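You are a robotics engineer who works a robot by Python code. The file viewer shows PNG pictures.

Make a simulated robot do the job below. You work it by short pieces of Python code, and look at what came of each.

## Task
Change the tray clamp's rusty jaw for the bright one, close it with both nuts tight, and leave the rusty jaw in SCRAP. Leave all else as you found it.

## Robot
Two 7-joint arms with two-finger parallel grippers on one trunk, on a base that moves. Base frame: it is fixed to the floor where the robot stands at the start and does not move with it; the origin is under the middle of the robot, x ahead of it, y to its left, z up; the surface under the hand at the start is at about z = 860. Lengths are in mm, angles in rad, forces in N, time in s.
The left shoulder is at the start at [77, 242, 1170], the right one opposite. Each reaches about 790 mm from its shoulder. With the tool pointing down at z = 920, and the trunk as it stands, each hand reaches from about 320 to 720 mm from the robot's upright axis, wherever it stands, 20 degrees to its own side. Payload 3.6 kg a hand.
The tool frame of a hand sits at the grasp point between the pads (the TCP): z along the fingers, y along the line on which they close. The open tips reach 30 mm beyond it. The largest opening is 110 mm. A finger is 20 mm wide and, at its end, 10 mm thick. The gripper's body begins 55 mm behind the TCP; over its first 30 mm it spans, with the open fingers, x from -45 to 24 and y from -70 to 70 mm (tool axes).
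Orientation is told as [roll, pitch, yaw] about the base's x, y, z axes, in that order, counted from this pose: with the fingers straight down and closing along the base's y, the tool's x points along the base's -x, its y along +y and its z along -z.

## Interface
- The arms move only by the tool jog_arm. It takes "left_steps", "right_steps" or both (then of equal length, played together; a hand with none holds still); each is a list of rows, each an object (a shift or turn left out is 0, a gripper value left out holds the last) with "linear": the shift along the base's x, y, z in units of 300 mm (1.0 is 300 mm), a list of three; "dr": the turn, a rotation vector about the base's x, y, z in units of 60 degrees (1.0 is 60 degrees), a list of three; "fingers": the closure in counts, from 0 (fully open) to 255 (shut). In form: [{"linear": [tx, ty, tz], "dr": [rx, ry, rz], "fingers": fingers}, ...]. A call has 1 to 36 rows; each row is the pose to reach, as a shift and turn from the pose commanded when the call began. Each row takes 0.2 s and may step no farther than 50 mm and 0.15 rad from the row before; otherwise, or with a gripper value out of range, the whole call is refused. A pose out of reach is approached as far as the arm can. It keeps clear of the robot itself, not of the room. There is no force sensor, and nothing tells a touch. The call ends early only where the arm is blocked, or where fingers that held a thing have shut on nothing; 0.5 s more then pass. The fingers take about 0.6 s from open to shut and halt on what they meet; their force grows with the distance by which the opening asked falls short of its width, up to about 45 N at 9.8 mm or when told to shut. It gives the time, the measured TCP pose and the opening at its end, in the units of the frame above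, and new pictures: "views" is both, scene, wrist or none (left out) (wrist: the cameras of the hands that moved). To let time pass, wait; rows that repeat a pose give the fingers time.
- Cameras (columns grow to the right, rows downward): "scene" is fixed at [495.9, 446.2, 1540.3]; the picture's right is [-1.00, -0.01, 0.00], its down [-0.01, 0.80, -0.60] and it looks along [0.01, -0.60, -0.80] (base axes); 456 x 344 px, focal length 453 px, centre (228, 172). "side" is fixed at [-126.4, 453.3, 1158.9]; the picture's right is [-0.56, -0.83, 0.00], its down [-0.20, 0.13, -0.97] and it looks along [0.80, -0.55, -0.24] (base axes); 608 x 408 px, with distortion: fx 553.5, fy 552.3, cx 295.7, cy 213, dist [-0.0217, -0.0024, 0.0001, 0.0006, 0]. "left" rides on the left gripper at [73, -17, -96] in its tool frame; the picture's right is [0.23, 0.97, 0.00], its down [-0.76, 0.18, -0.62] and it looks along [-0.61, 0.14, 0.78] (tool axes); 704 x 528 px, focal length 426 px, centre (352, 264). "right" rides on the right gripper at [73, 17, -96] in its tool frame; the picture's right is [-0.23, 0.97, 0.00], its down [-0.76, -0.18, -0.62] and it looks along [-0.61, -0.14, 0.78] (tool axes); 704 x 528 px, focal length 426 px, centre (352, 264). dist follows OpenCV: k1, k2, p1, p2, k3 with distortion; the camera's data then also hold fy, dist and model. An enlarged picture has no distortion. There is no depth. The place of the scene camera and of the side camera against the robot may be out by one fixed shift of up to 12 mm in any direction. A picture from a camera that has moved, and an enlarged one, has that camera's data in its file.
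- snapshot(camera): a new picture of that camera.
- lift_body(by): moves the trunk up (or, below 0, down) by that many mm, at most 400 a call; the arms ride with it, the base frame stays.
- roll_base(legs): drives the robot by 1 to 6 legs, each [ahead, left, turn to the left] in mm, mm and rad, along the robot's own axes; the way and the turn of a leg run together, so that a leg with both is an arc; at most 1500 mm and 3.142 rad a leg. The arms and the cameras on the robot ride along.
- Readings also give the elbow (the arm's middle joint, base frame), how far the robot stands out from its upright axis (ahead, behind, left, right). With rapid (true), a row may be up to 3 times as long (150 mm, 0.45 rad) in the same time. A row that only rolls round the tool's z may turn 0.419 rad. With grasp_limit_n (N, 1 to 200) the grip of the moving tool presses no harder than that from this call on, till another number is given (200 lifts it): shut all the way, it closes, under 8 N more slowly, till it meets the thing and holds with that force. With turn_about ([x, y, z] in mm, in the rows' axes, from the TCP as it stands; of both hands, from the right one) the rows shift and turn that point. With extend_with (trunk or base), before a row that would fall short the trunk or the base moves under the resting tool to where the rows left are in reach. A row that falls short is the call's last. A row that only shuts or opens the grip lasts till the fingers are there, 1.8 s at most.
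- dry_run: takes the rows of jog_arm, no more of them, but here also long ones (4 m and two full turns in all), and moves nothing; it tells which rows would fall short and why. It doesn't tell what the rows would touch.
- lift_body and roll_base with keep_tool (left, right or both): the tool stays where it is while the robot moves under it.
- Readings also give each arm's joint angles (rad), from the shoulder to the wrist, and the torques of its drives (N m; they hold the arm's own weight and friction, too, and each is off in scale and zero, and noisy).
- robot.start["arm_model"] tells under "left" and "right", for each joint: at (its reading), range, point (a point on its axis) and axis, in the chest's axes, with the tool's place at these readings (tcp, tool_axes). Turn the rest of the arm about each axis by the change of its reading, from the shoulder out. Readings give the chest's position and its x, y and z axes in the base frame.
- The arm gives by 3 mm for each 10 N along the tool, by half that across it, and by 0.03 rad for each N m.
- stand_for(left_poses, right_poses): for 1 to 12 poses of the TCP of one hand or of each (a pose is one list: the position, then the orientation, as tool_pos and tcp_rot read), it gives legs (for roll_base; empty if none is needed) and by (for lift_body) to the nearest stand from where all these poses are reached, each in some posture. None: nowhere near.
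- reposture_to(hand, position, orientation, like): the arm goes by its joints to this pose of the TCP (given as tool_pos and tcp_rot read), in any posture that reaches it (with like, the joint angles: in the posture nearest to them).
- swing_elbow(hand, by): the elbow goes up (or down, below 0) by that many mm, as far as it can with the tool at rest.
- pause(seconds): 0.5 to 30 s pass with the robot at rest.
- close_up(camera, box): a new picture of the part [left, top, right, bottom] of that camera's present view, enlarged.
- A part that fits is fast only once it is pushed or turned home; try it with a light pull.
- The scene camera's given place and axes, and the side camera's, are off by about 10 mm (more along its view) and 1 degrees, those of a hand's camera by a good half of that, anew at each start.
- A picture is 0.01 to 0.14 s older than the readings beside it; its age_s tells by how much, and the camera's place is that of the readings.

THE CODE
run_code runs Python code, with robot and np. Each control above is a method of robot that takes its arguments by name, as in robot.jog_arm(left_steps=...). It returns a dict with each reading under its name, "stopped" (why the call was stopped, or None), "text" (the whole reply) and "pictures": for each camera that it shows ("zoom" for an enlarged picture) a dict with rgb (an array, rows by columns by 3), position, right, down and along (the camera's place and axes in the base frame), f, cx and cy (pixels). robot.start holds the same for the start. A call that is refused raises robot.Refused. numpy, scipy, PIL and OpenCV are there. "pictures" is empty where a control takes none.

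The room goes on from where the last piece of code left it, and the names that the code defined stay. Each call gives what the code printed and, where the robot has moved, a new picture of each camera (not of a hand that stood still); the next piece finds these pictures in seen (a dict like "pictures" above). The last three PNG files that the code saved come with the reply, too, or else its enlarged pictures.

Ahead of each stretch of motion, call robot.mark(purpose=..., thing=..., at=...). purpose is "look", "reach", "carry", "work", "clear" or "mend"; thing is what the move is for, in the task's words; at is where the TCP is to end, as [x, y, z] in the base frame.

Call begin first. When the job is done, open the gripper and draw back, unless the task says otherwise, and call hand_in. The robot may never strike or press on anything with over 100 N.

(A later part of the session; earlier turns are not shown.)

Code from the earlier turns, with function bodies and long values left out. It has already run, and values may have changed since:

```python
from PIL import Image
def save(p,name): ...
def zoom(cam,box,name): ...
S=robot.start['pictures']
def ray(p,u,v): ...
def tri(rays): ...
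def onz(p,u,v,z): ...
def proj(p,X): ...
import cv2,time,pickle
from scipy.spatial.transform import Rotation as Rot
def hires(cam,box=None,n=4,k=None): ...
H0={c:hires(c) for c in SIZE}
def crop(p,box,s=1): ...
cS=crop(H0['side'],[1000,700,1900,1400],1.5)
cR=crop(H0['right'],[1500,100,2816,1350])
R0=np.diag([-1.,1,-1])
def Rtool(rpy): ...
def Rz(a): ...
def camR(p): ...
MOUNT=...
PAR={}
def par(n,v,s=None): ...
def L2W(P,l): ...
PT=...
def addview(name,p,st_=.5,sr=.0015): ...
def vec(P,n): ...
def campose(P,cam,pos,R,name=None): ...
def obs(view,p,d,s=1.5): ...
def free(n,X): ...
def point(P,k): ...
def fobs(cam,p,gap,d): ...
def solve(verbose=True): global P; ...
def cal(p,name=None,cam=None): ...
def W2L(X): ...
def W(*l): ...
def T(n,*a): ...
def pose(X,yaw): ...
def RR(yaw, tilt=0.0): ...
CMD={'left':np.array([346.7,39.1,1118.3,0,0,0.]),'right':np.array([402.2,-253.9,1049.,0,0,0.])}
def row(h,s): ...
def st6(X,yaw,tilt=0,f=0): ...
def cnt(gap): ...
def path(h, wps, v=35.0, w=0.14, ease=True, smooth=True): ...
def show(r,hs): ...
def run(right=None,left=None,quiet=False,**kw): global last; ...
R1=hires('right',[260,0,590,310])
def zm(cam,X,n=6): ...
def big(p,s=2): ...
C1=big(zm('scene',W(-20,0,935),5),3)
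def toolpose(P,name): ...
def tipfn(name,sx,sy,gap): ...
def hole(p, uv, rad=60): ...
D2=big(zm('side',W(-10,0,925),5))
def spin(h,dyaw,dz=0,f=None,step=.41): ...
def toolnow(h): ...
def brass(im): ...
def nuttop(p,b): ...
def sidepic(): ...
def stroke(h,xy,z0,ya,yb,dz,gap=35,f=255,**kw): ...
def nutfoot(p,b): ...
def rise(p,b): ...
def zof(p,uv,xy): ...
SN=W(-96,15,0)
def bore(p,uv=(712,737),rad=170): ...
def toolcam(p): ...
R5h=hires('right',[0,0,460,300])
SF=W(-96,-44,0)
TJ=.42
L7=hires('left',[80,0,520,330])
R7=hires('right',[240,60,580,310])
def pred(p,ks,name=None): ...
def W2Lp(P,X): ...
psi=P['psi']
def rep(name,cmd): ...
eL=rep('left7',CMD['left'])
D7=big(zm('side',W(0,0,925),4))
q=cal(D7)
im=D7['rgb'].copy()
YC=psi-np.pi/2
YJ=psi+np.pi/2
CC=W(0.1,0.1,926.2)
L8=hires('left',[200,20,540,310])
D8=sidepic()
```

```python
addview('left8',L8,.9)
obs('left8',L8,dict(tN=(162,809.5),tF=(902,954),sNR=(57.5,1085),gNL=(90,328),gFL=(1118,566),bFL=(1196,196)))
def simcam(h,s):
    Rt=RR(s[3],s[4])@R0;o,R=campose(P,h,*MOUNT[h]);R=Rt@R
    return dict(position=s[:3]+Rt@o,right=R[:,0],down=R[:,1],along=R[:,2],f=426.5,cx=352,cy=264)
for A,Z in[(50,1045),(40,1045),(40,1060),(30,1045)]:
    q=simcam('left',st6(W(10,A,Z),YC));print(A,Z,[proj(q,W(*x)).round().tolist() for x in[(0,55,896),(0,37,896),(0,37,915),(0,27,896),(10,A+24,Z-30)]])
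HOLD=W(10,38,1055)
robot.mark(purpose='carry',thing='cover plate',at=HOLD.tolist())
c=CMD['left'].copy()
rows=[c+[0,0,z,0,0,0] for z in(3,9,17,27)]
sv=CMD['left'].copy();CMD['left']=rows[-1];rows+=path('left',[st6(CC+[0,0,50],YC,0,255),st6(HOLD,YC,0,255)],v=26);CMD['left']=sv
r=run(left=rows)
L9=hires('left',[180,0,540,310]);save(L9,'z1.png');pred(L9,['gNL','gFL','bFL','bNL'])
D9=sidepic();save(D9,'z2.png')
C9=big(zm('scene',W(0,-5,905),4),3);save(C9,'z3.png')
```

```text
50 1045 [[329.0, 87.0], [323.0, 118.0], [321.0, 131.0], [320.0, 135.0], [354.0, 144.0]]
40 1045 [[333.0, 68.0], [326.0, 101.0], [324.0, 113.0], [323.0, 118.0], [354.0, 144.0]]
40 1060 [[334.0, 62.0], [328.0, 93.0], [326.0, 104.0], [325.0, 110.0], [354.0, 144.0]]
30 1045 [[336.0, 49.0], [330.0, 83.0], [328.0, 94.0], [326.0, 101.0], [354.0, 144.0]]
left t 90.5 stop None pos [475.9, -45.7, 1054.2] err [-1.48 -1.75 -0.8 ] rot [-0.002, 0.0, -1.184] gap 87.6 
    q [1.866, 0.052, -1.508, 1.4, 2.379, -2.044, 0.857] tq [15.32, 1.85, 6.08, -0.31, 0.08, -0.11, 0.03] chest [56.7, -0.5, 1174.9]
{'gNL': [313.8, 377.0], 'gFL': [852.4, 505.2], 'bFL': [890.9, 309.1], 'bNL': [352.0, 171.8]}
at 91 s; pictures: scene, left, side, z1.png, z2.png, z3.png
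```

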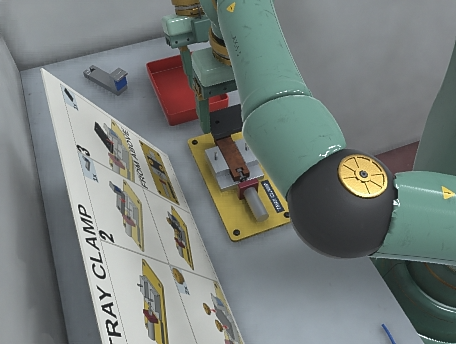

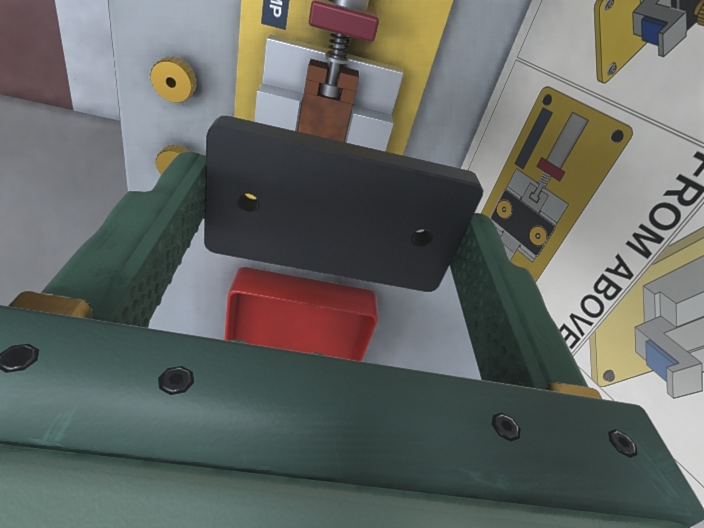

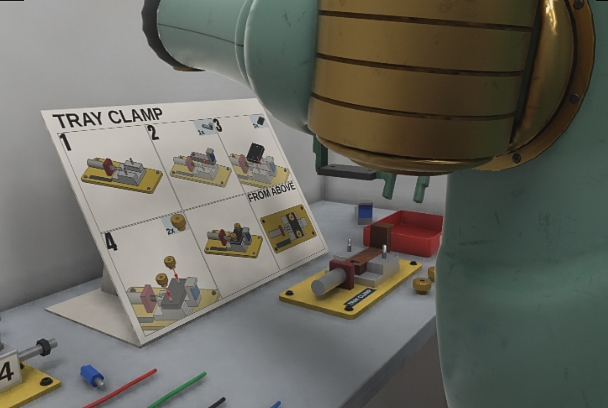

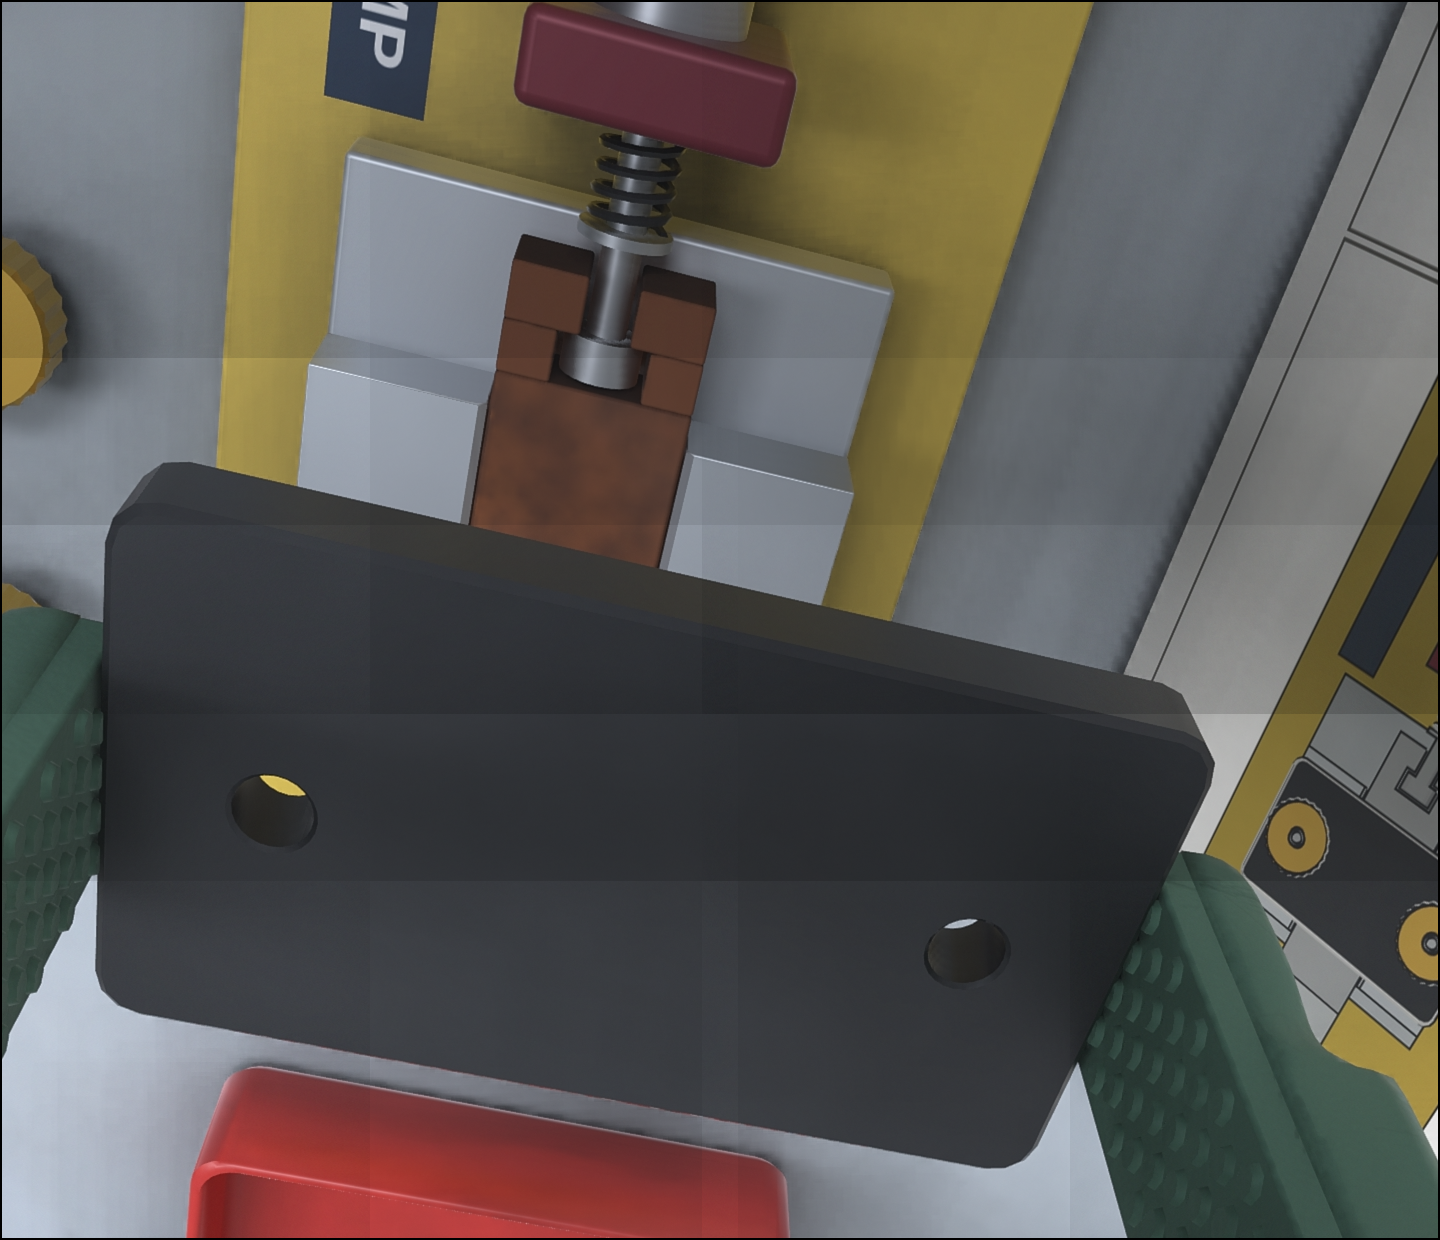

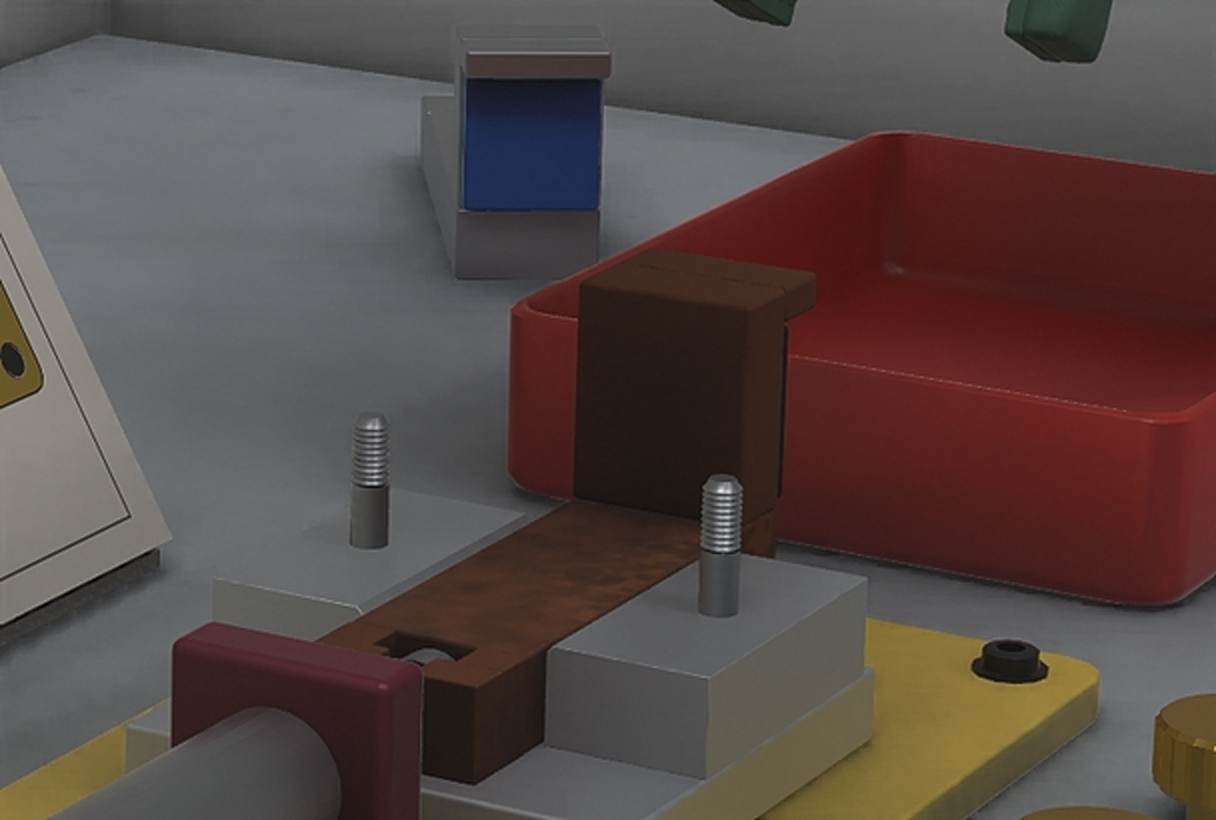

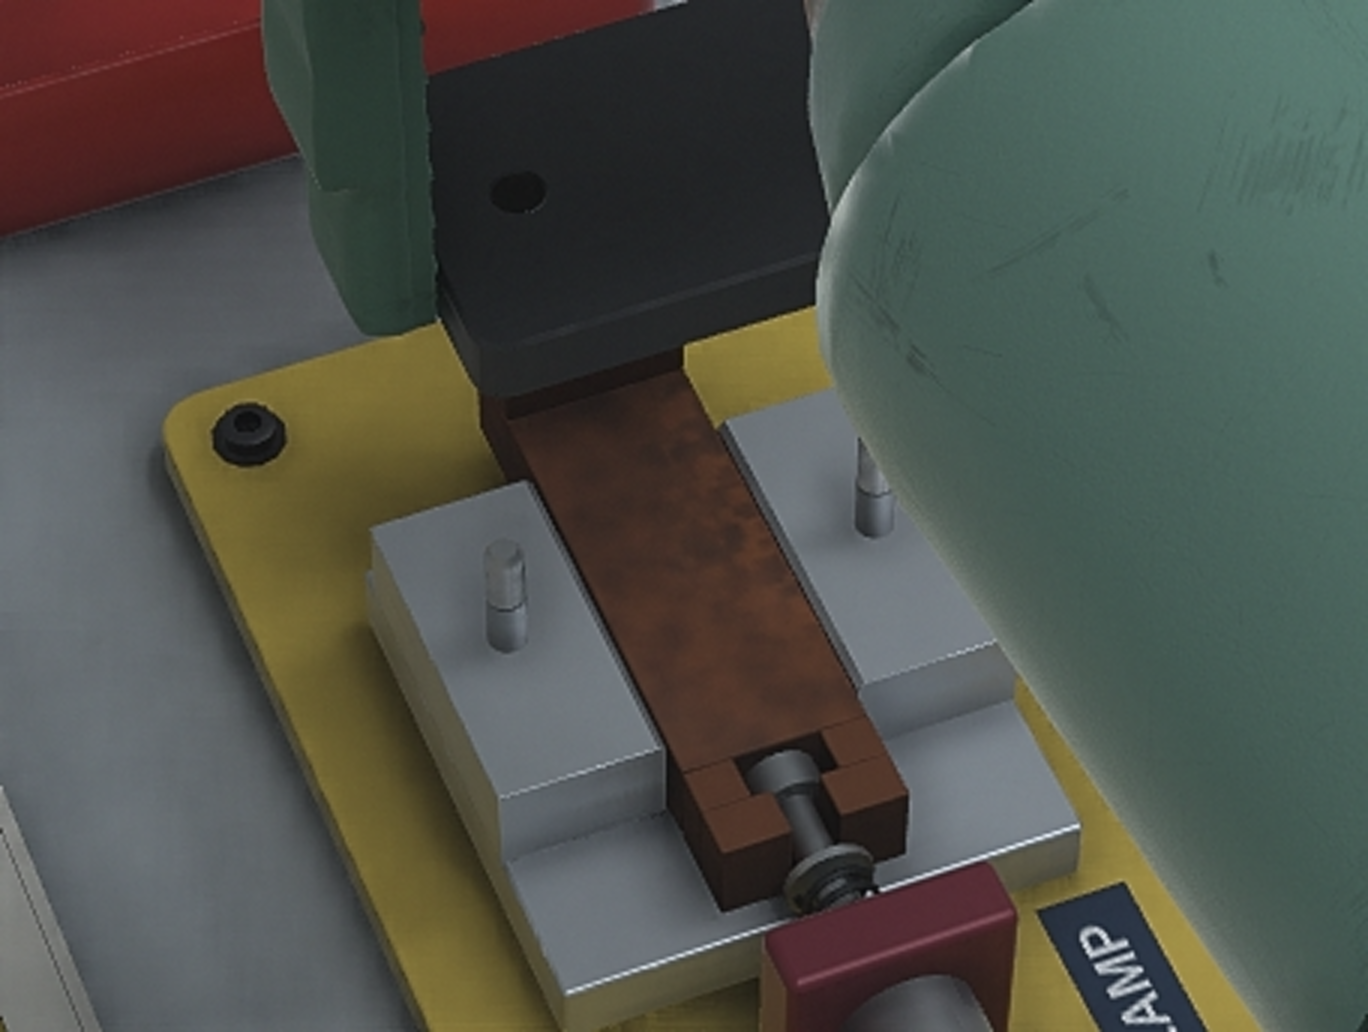

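```python
addview('left9',L9,.9)
obs('left9',L9,dict(gNL=(310,365),gFL=(854,493),bFL=(892,295),bNL=(349,155),L1=(324,96),L2=(423,121)))
JG=W(0,-54.2,926.4)-np.array([-1,-.8,1.2])
robot.mark(purpose='reach',thing='rusty jaw',at=JG.tolist())
rows=path('right',[st6(W(0,-72,962),YJ,TJ,cnt(46)),st6(JG,YJ,TJ,cnt(44))],v=20)
print(robot.dry_run(right_steps=[row('right',x) for x in rows]+[row('right',st6(JG+[0,0,45],YJ,TJ))])['text'])
r=run(rows)
R10=hires('right',[170,30,600,350]);save(R10,'z1.png');pred(R10,['tN','tF','sNR','sFR','bFR','bNR'])
D10=sidepic();save(D10,'z2.png')
```

```text
every row is in reach
right t 92.4 stop None pos [503.0, -133.3, 925.1] err [-0.98 -1.01 -0.1 ] rot [-0.003, -0.423, 1.958] gap 44.4 
    q [1.477, 0.675, -1.428, 1.597, 2.225, -1.614, -0.613] tq [14.46, 0.34, 7.38, 2.09, 0.28, 0.34, 0.04] chest [56.9, -0.3, 1174.9]
{'tN': [1146.7, 996.6], 'tF': [580.9, 1094.4], 'sNR': [1256.5, -0.4], 'sFR': [90.8, 295.3], 'bFR': [360.9, 659.5], 'bNR': [1189.4, 481.4]}
at 92 s; pictures: scene, right, side, z1.png, z2.png
```

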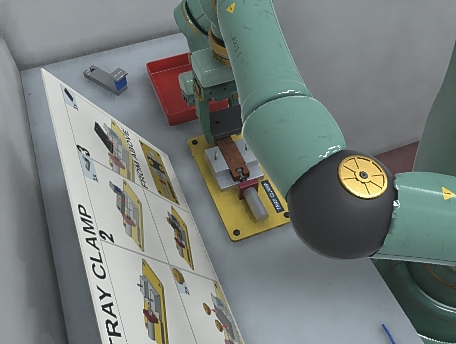

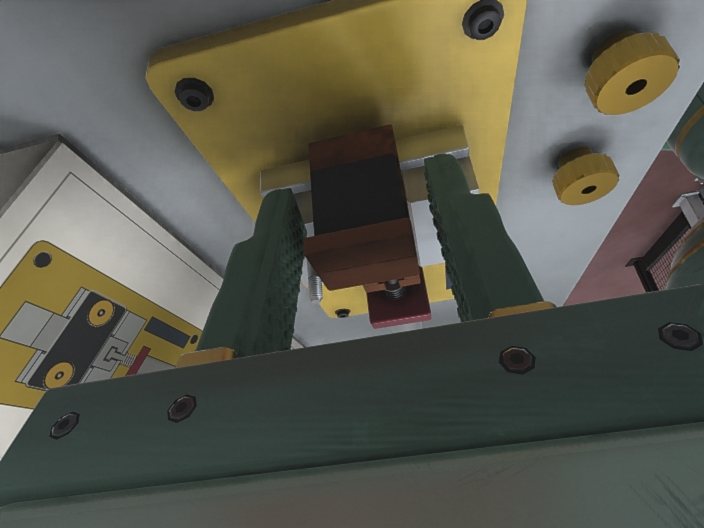

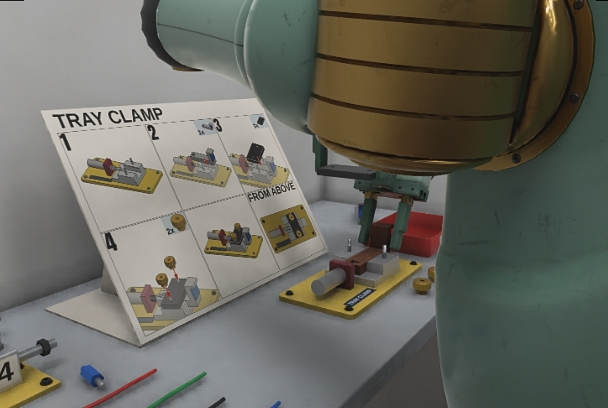

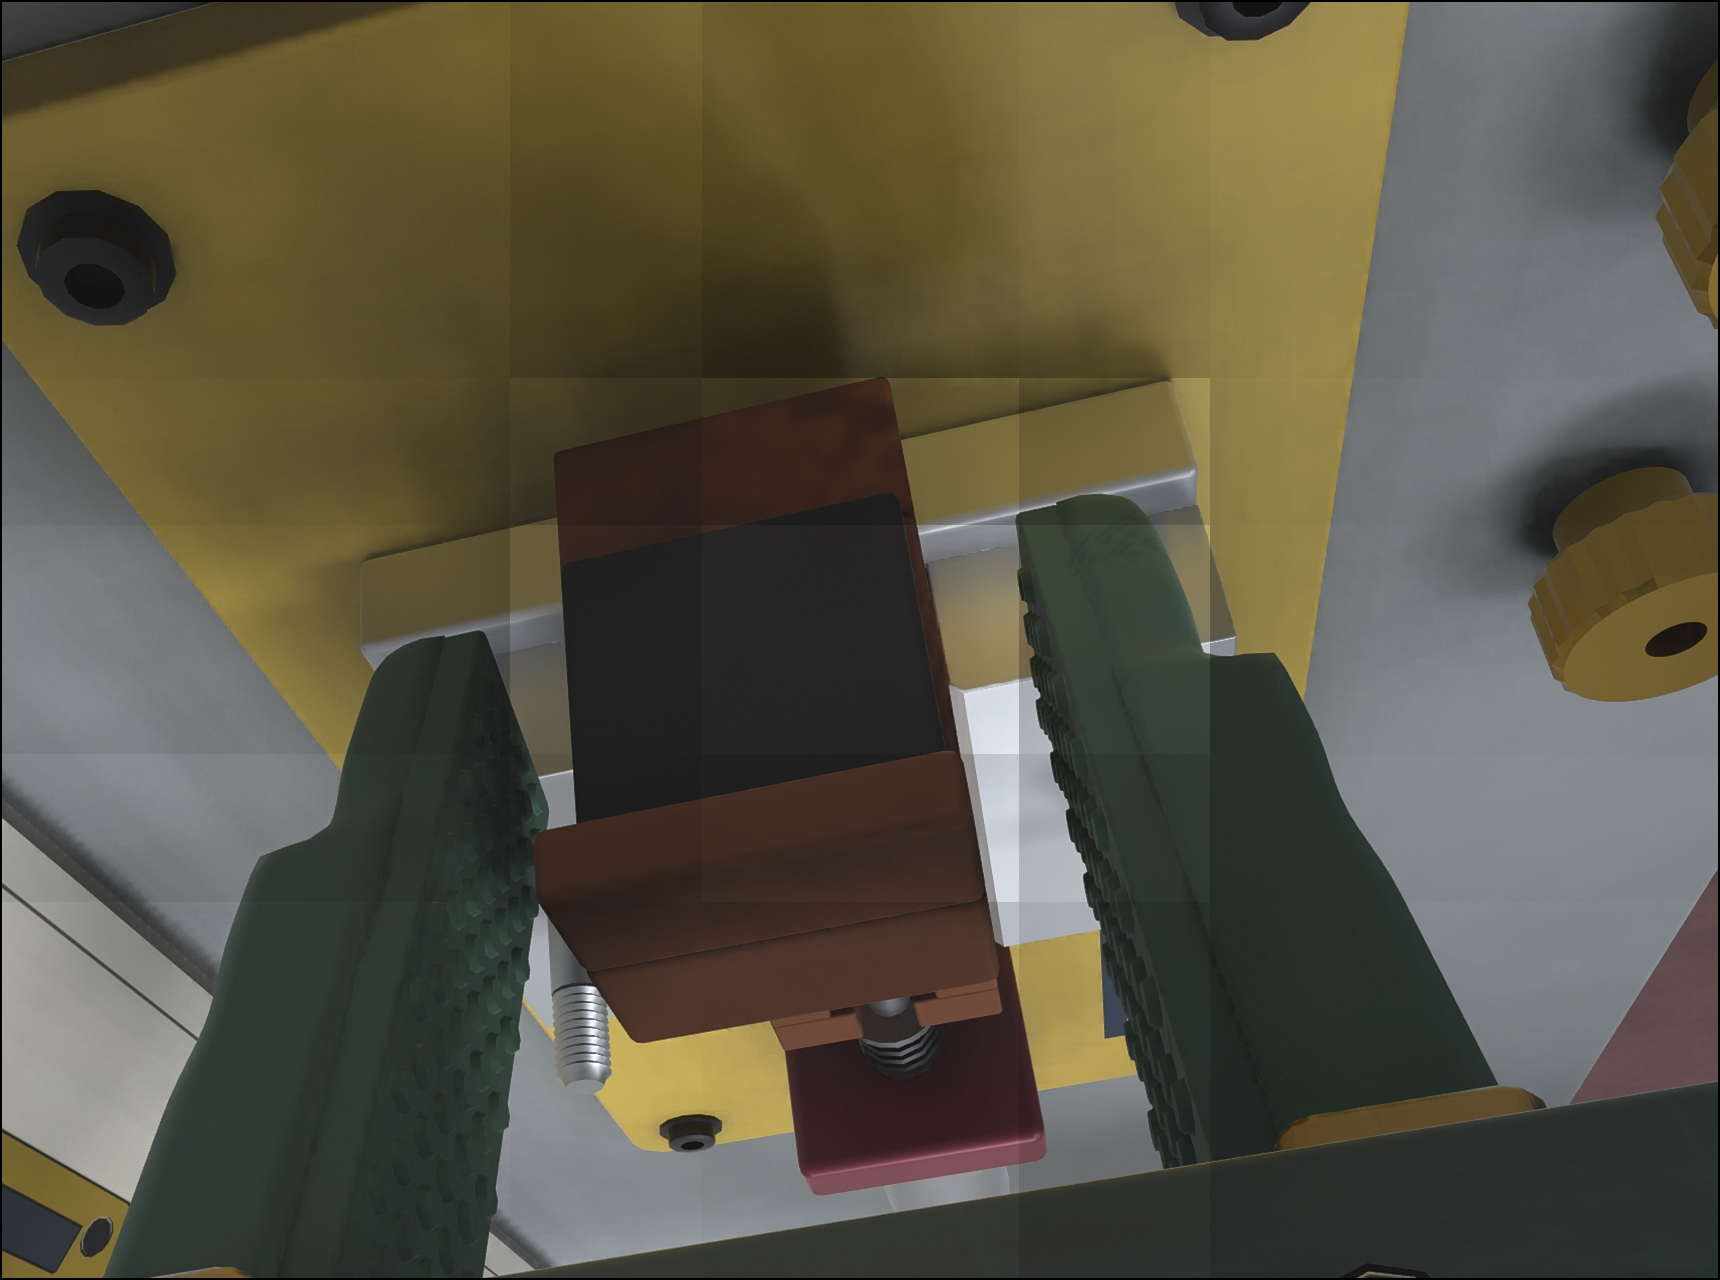

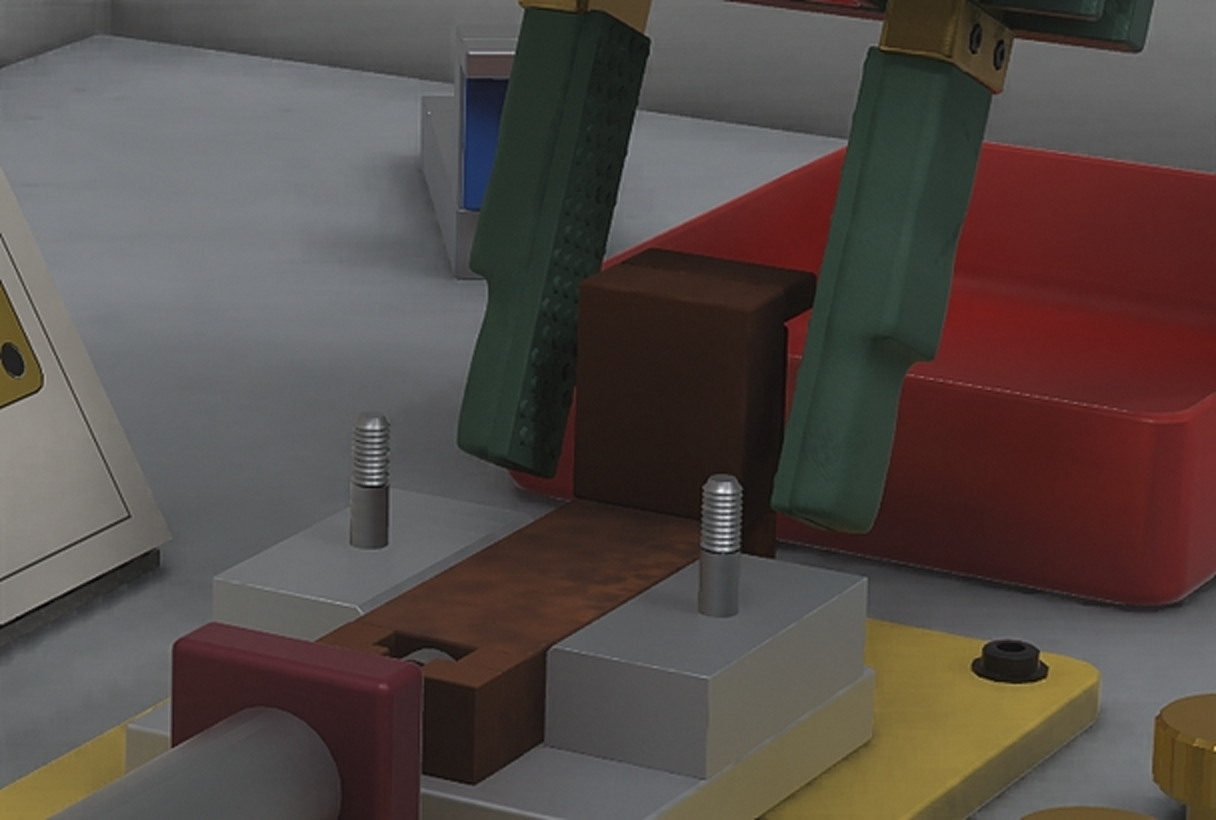

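```python
addview('right10',R10,.9)
obs('right10',R10,dict(tF=(585,1086),sFR=(94,286),bNR=(1195,471),bFR=(362,650),sFL=(693,1145.5),nN=(1676,639)))
for n,v in dict(jw=14.8,jf=-55,jt=48.7,jp=-40,jl=-65,jz0=880,jz1=895.7,jz2=931.5,js=33,jc=0).items(): par(n,v)
par('jy',0,.003)
JP={'jb':lambda P:(P['jf'],P['jz0']),'jt':lambda P:(P['jt'],P['jz1']),'ju':lambda P:(P['jt'],P['jz0']),'jp':lambda P:(P['jp'],P['jz2']),'jl':lambda P:(P['jl'],P['jz2']),'js':lambda P:(P['js'],P['jz1'])}
def jloc(P,k): return np.array([(1 if k[2]=='F' else -1)*P['jw'],*JP[k[:2]](P)])
for k in JP:
    for s_ in'FN': PT[k+s_]=(lambda kk:lambda P:Rz(P['jy'])@jloc(P,kk)+[P['jc'],0,0])(k+s_)
obs('right10',R10,dict(jbF=(553,453),jbN=(889,376),jpF=(634,1044),jpN=(1000,977),jtF=(785,1050),jtN=(1002,1012)),2)
obs('right7',R7,dict(jbF=(415,411),jbN=(616,367),jpF=(471,756),jpN=(679,715),jtF=(541,809),jtN=(692,781)),2)
obs('right5',R5h,dict(jtN=(922,103),jtF=(1313,124),juN=(964,70),juF=(1315,91),jsN=(947,316),jsF=(1309,334)),2)
obs('left8',L8,dict(jtN=(488,121),jtF=(890,221),juN=(502,76),juF=(866,169),jsN=(452,339),jsF=(824,426)),2)
obs('left9',L9,dict(jtN=(513,261),jtF=(717,311),juN=(523,233),juF=(716,282),jsN=(496,369),jsF=(692,416)),2)
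obs('left7',L7,dict(jtN=(1003,78),jtF=(1316,160),juN=(1011,52),juF=(1302,128),jsN=(971,258),jsF=(1268,333)),2)
obs('right1',R1,dict(jlN=(432,1162),jlF=(668,1189),jtF=(913,110),juN=(606,35),juF=(877,82)),2)
obs('side0',D9,dict(jtN=(474,686),juN=(473,783),jlN=(817,274),jpF=(580,283)),2)
obs('scene0',C1,dict(jlN=(436,169),jlF=(211,233),jpF=(288,376)),3)
obs('scene0',C9,dict(jtN=(909,793),jtF=(724,853),juF=(725,912),juN=(906,853)),3)
sd=solve();psi=P['psi']
eR=rep('right10',CMD['right']);rep('left8',st6(CC,YC));rep('left9',CMD['left'])
LB=[272,30,389,118]
def leftpic(): return big(dict(robot.close_up(camera='left',box=LB)['pictures']['zoom'],cam='left'))
LZ0=leftpic()
```

```text
res side0 f2a [-3.2 -0.7]
  res right5 jtF [-3.1  0.5]
  res right5 jsF [-2.5  0.1]
  fres right 1 1 [-2.4  0.7]
  fres right 1 -1 [ 1.6 -0.6]
  fres right -1 -1 [ 1.6 -0.3]
  fres right 1 1 [-3.   0.6]
cost 81.78526738793997 328
{'scenet0': (13.3, 3.2), 'scener0': (0.0048, 0.0041), 'scenet1': (-3.5, 3.3), 'scener1': (0.0012, 0.004), 'scenet2': (13.8, 2.0), 'scener2': (0.0044, 0.0021), 'sidet0': (3.3, 2.1), 'sider0': (-0.0042, 0.0023), 'sidet1': (-3.2, 1.9), 'sider1': (-0.0111, 0.0025), 'sidet2': (1.8, 2.2), 'sider2': (0.0001, 0.0019), 'leftt0': (5.1, 0.4), 'leftr0': (0.0036, 0.0019), 'leftt1': (-0.2, 0.4), 'leftr1': (-0.0042, 0.002), 'leftt2': (-3.3, 0.4), 'leftr2': (-0.0052, 0.0015), 'rightt0': (-2.9, 0.3), 'rightr0': (-0.0022, 0.0013), 'rightt1': (2.5, 0.3), 'rightr1': (-0.0018, 0.0015), 'rightt2': (-3.1, 0.4), 'rightr2': (0.0035, 0.0013), 'x0': (482.5, 0.3), 'y0': (-82.8, 0.3), 'psi': (0.3876, 0.0017), 'hn': (29.8, 0.1), 'zn': (924.7, 0.5), 'sb': (46.7, 0.1), 'sb2': (46.7, 0.1), 'aL': (137.8, 0.3), 'aR': (-74.5, 0.2), 'zs': (872.1, 0.6), 'lb1': (-47.1, 0.2), 'lb2': (-32.5, 0.2), 'la1': (57.6, 0.2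), 'la2': (128.7, 0.3), 'zp': (868.7, 0.6), 'bb': (41.2, 0.1), 'baL': (52.7, 0.1), 'baR': (-32.2, 0.2), 'zb': (879.7, 0.6), 'fw': (9.6, 0.1), 'fz': (29.7, 0.4), 'gb': (41.5, 0.1), 'ga': (27.5, 0.1), 'zg': (895.8, 0.5), 'zt': (916.8, 0.5), 'jw': (14.8, 0.0), 'jf': (-53.4, 0.3), 'jt': (48.5, 0.1), 'jp': (-39.9, 0.3), 'jl': (-65.3, 0.3), 'jz0': (880.4, 0.6), 'jz1': (895.3, 0.5), 'jz2': (931.2, 0.5), 'js': (33.0, 0.1), 'jc': (-0.0, 0.0), 'jy': (-0.0004, 0.0009)}
right10 tool [ 502.74 -132.52  926.23] local [  0.01 -53.66 926.23] true-cmd [-1.24 -0.24  1.03] rot err [0.0019, 0.0007, -0.0007]
left8 tool [482.32 -82.2  927.95] local [  0.12   0.65 927.95] true-cmd [-0.57  0.3   1.75] rot err [-0.0024, 0.0023, -0.0]
left9 tool [ 476.94  -44.23 1056.13] local [   9.49   37.83 1056.13] true-cmd [-0.44 -0.28  1.13] rot err [-0.0021, 0.0036, 0.0005]
at 92 s; pictures: 309_zoom.png
```

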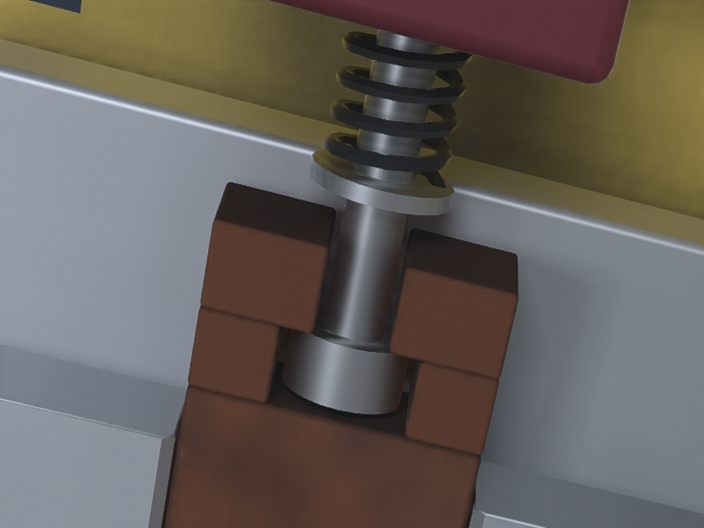

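```python
TR=W(14,-258,911)
robot.mark(purpose='carry',thing='rusty jaw',at=TR.tolist())
c=st6(JG,YJ,TJ,255)
r=run([c]+[c+[0,0,z,0,0,0] for z in(2,6,11,17,23)])
LZ1=leftpic();save(LZ1,'z1.png');D11=sidepic();save(D11,'z2.png')
R11=hires('right',[250,60,500,330]);save(R11,'z3.png');print(toolnow('right')[0]-CMD['right'][:3])
```

```text
right t 94.2 stop None pos [502.7, -133.7, 950.2] err [-1.28 -1.41  2.  ] rot [0.0, -0.42, 1.956] gap 29.8 
    q [1.525, 0.681, -1.424, 1.611, 2.278, -1.658, -0.572] tq [16.63, -0.32, 9.84, 1.57, 0.85, 0.49, -0.03] chest [57.2, -0.5, 1174.8]
[ 0.42 -1.58  2.27]
at 94 s; pictures: scene, right, side, z1.png, z2.png, z3.png
```

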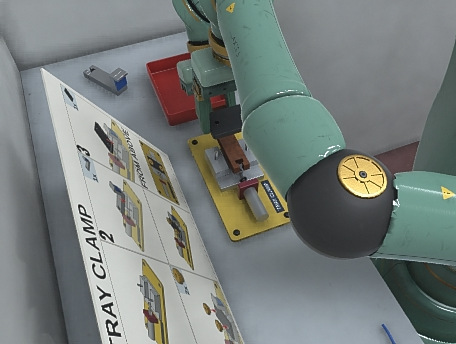

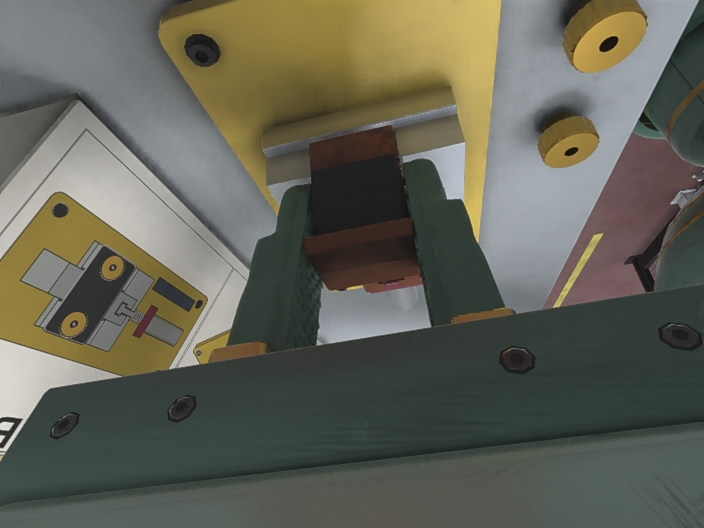

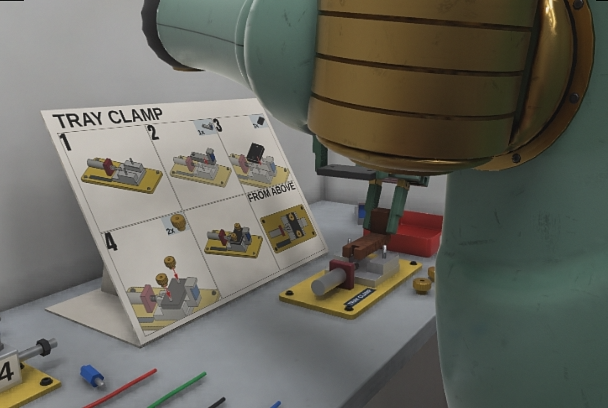

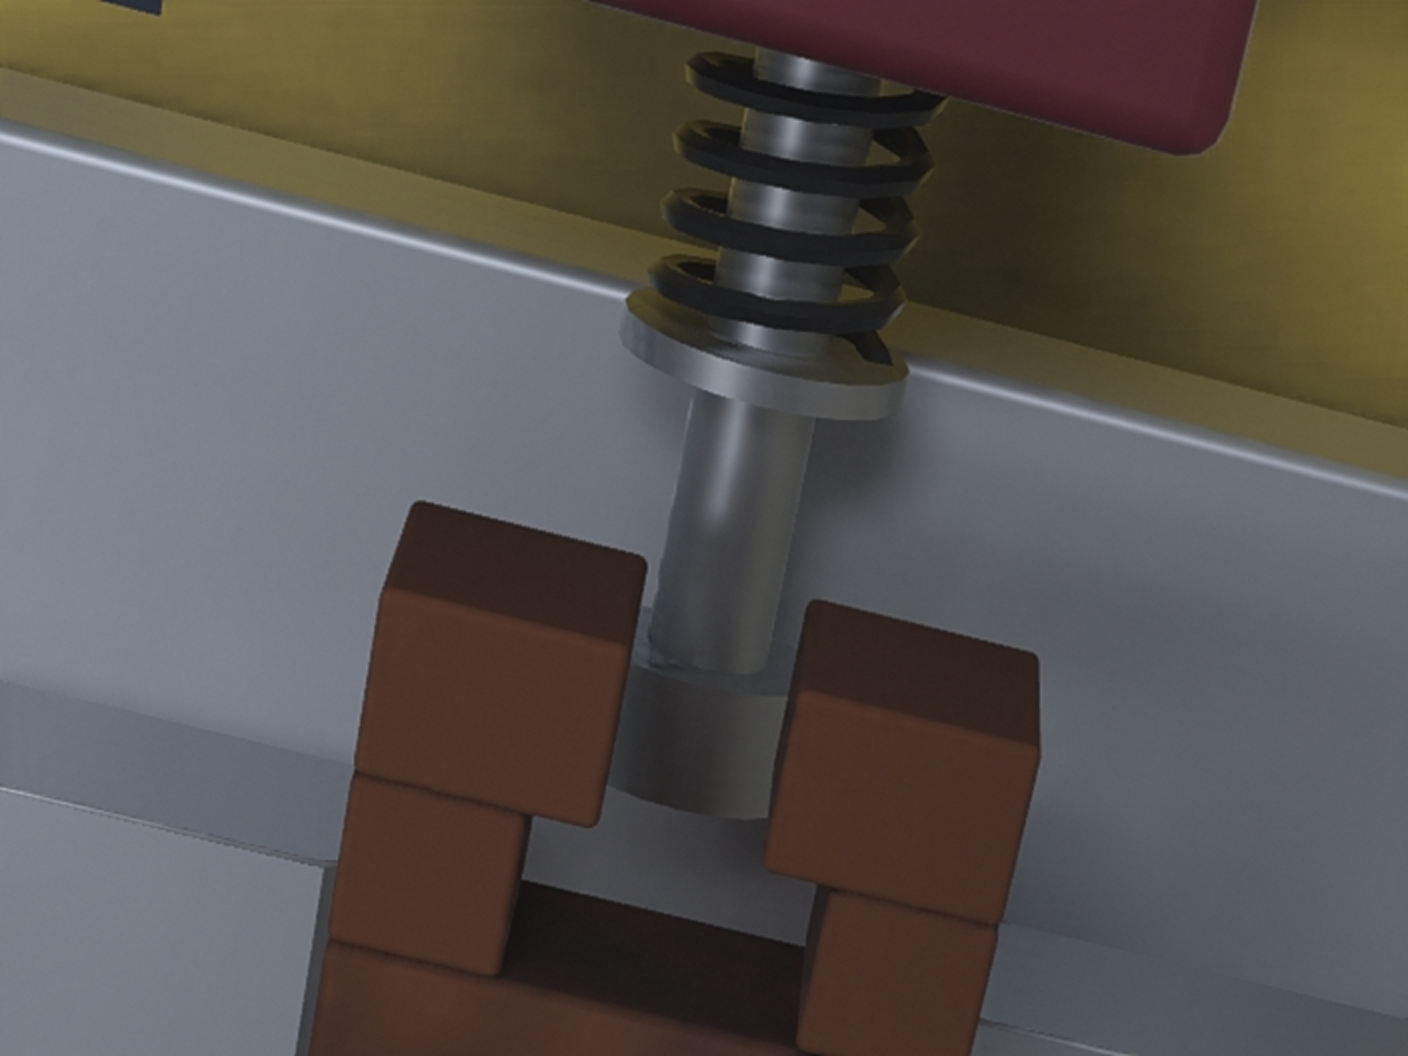

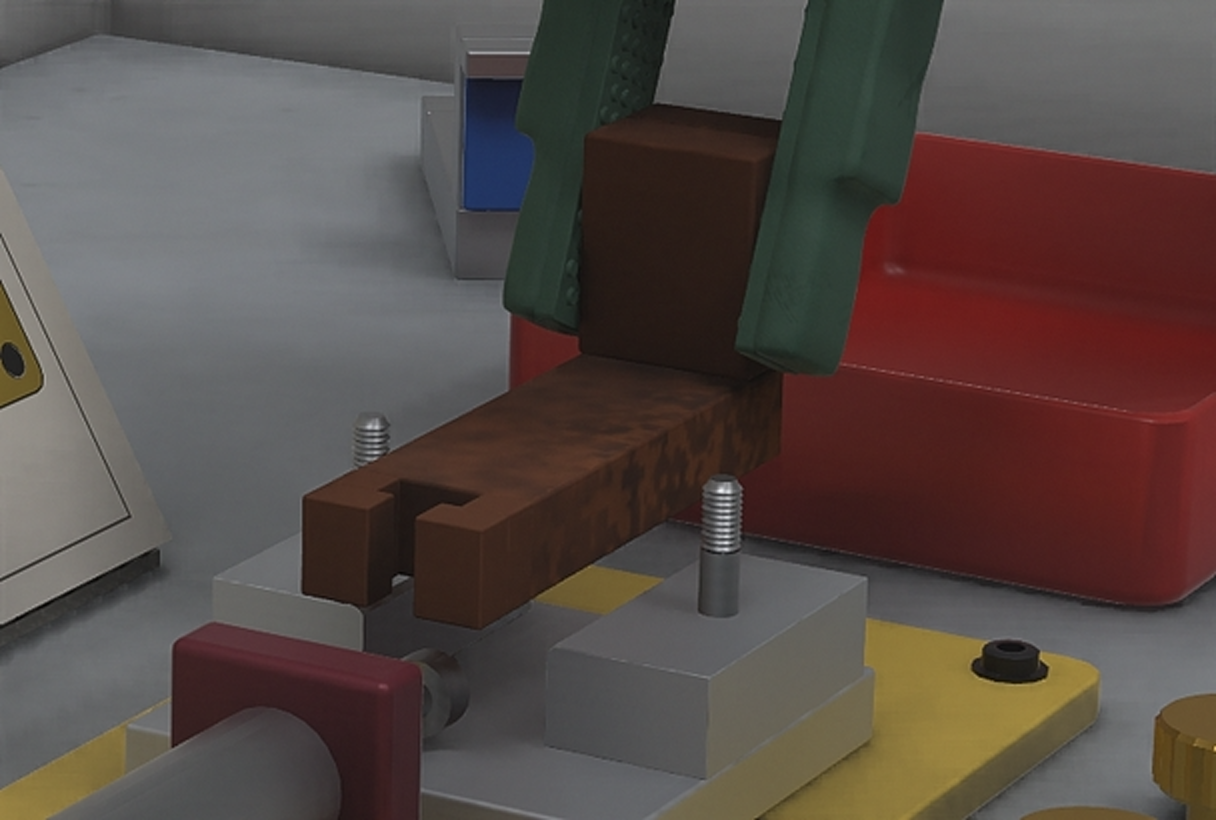

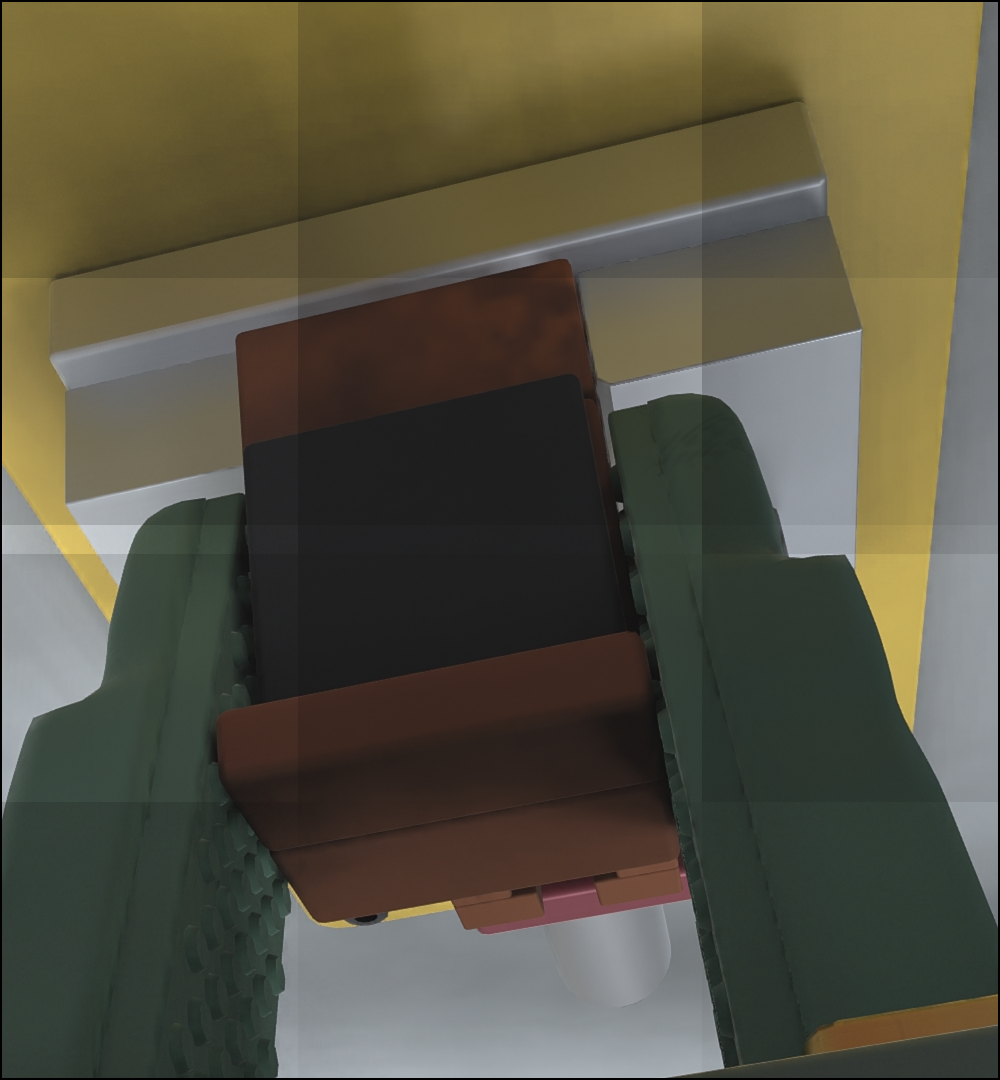

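```python
sd_=cal(cS);sc=cal(H0['scene']);ri=cal(cR,'right0');d2=cal(D2)
T('tray FL',(sc,680,458),(sd_,684,320));T('tray NL',(sc,912,392),(sd_,1080,385));T('tray FR',(sc,587,254),(sd_,903,211))
T('floor FR',(sc,607,297),(sd_,912,296))
print('rim',[W2L(onz(sc,u,v,895)) for u,v in[(800,425),(632,358),(700,225),(862,295)]])
print('table end',[W2L(onz(sc,u,v,861)) for u,v in[(860,97),(100,281)]],'wall',W2L(onz(cal(dict(S['right'],cam='right')),262,62,0)))
B1=big(zm('scene',(105,80),6),3);save(B1,'z1.png')
B2=big(zm('side',(365,213),6),2);save(B2,'z2.png')
```

```text
tray FL [ 603.04 -181.7   894.9 ] local [  74.28 -137.1   894.9 ] [0.6, 0.6]
tray NL [ 490.68 -229.77  894.18] local [ -47.91 -139.14  894.18] [0.1, 0.1]
tray FR [ 666.   -331.97  895.18] local [  75.79 -300.02  895.18] [0.7, 0.7]
floor FR [ 658.85 -330.58  867.01] local [  69.69 -296.03  867.01] [0.4, 0.4]
rim [array([  12.17, -137.33,  895.  ]), array([  75.65, -214.2 ,  895.  ]), array([  11.68, -301.62,  895.  ]), array([ -50.08, -215.71,  895.  ])]
table end [array([-126.18, -423.18,  861.  ]), array([ 327.28, -421.09,  861.  ])] wall [-109.49 -428.28    0.  ]
at 94 s; pictures: z1.png, z2.png
```

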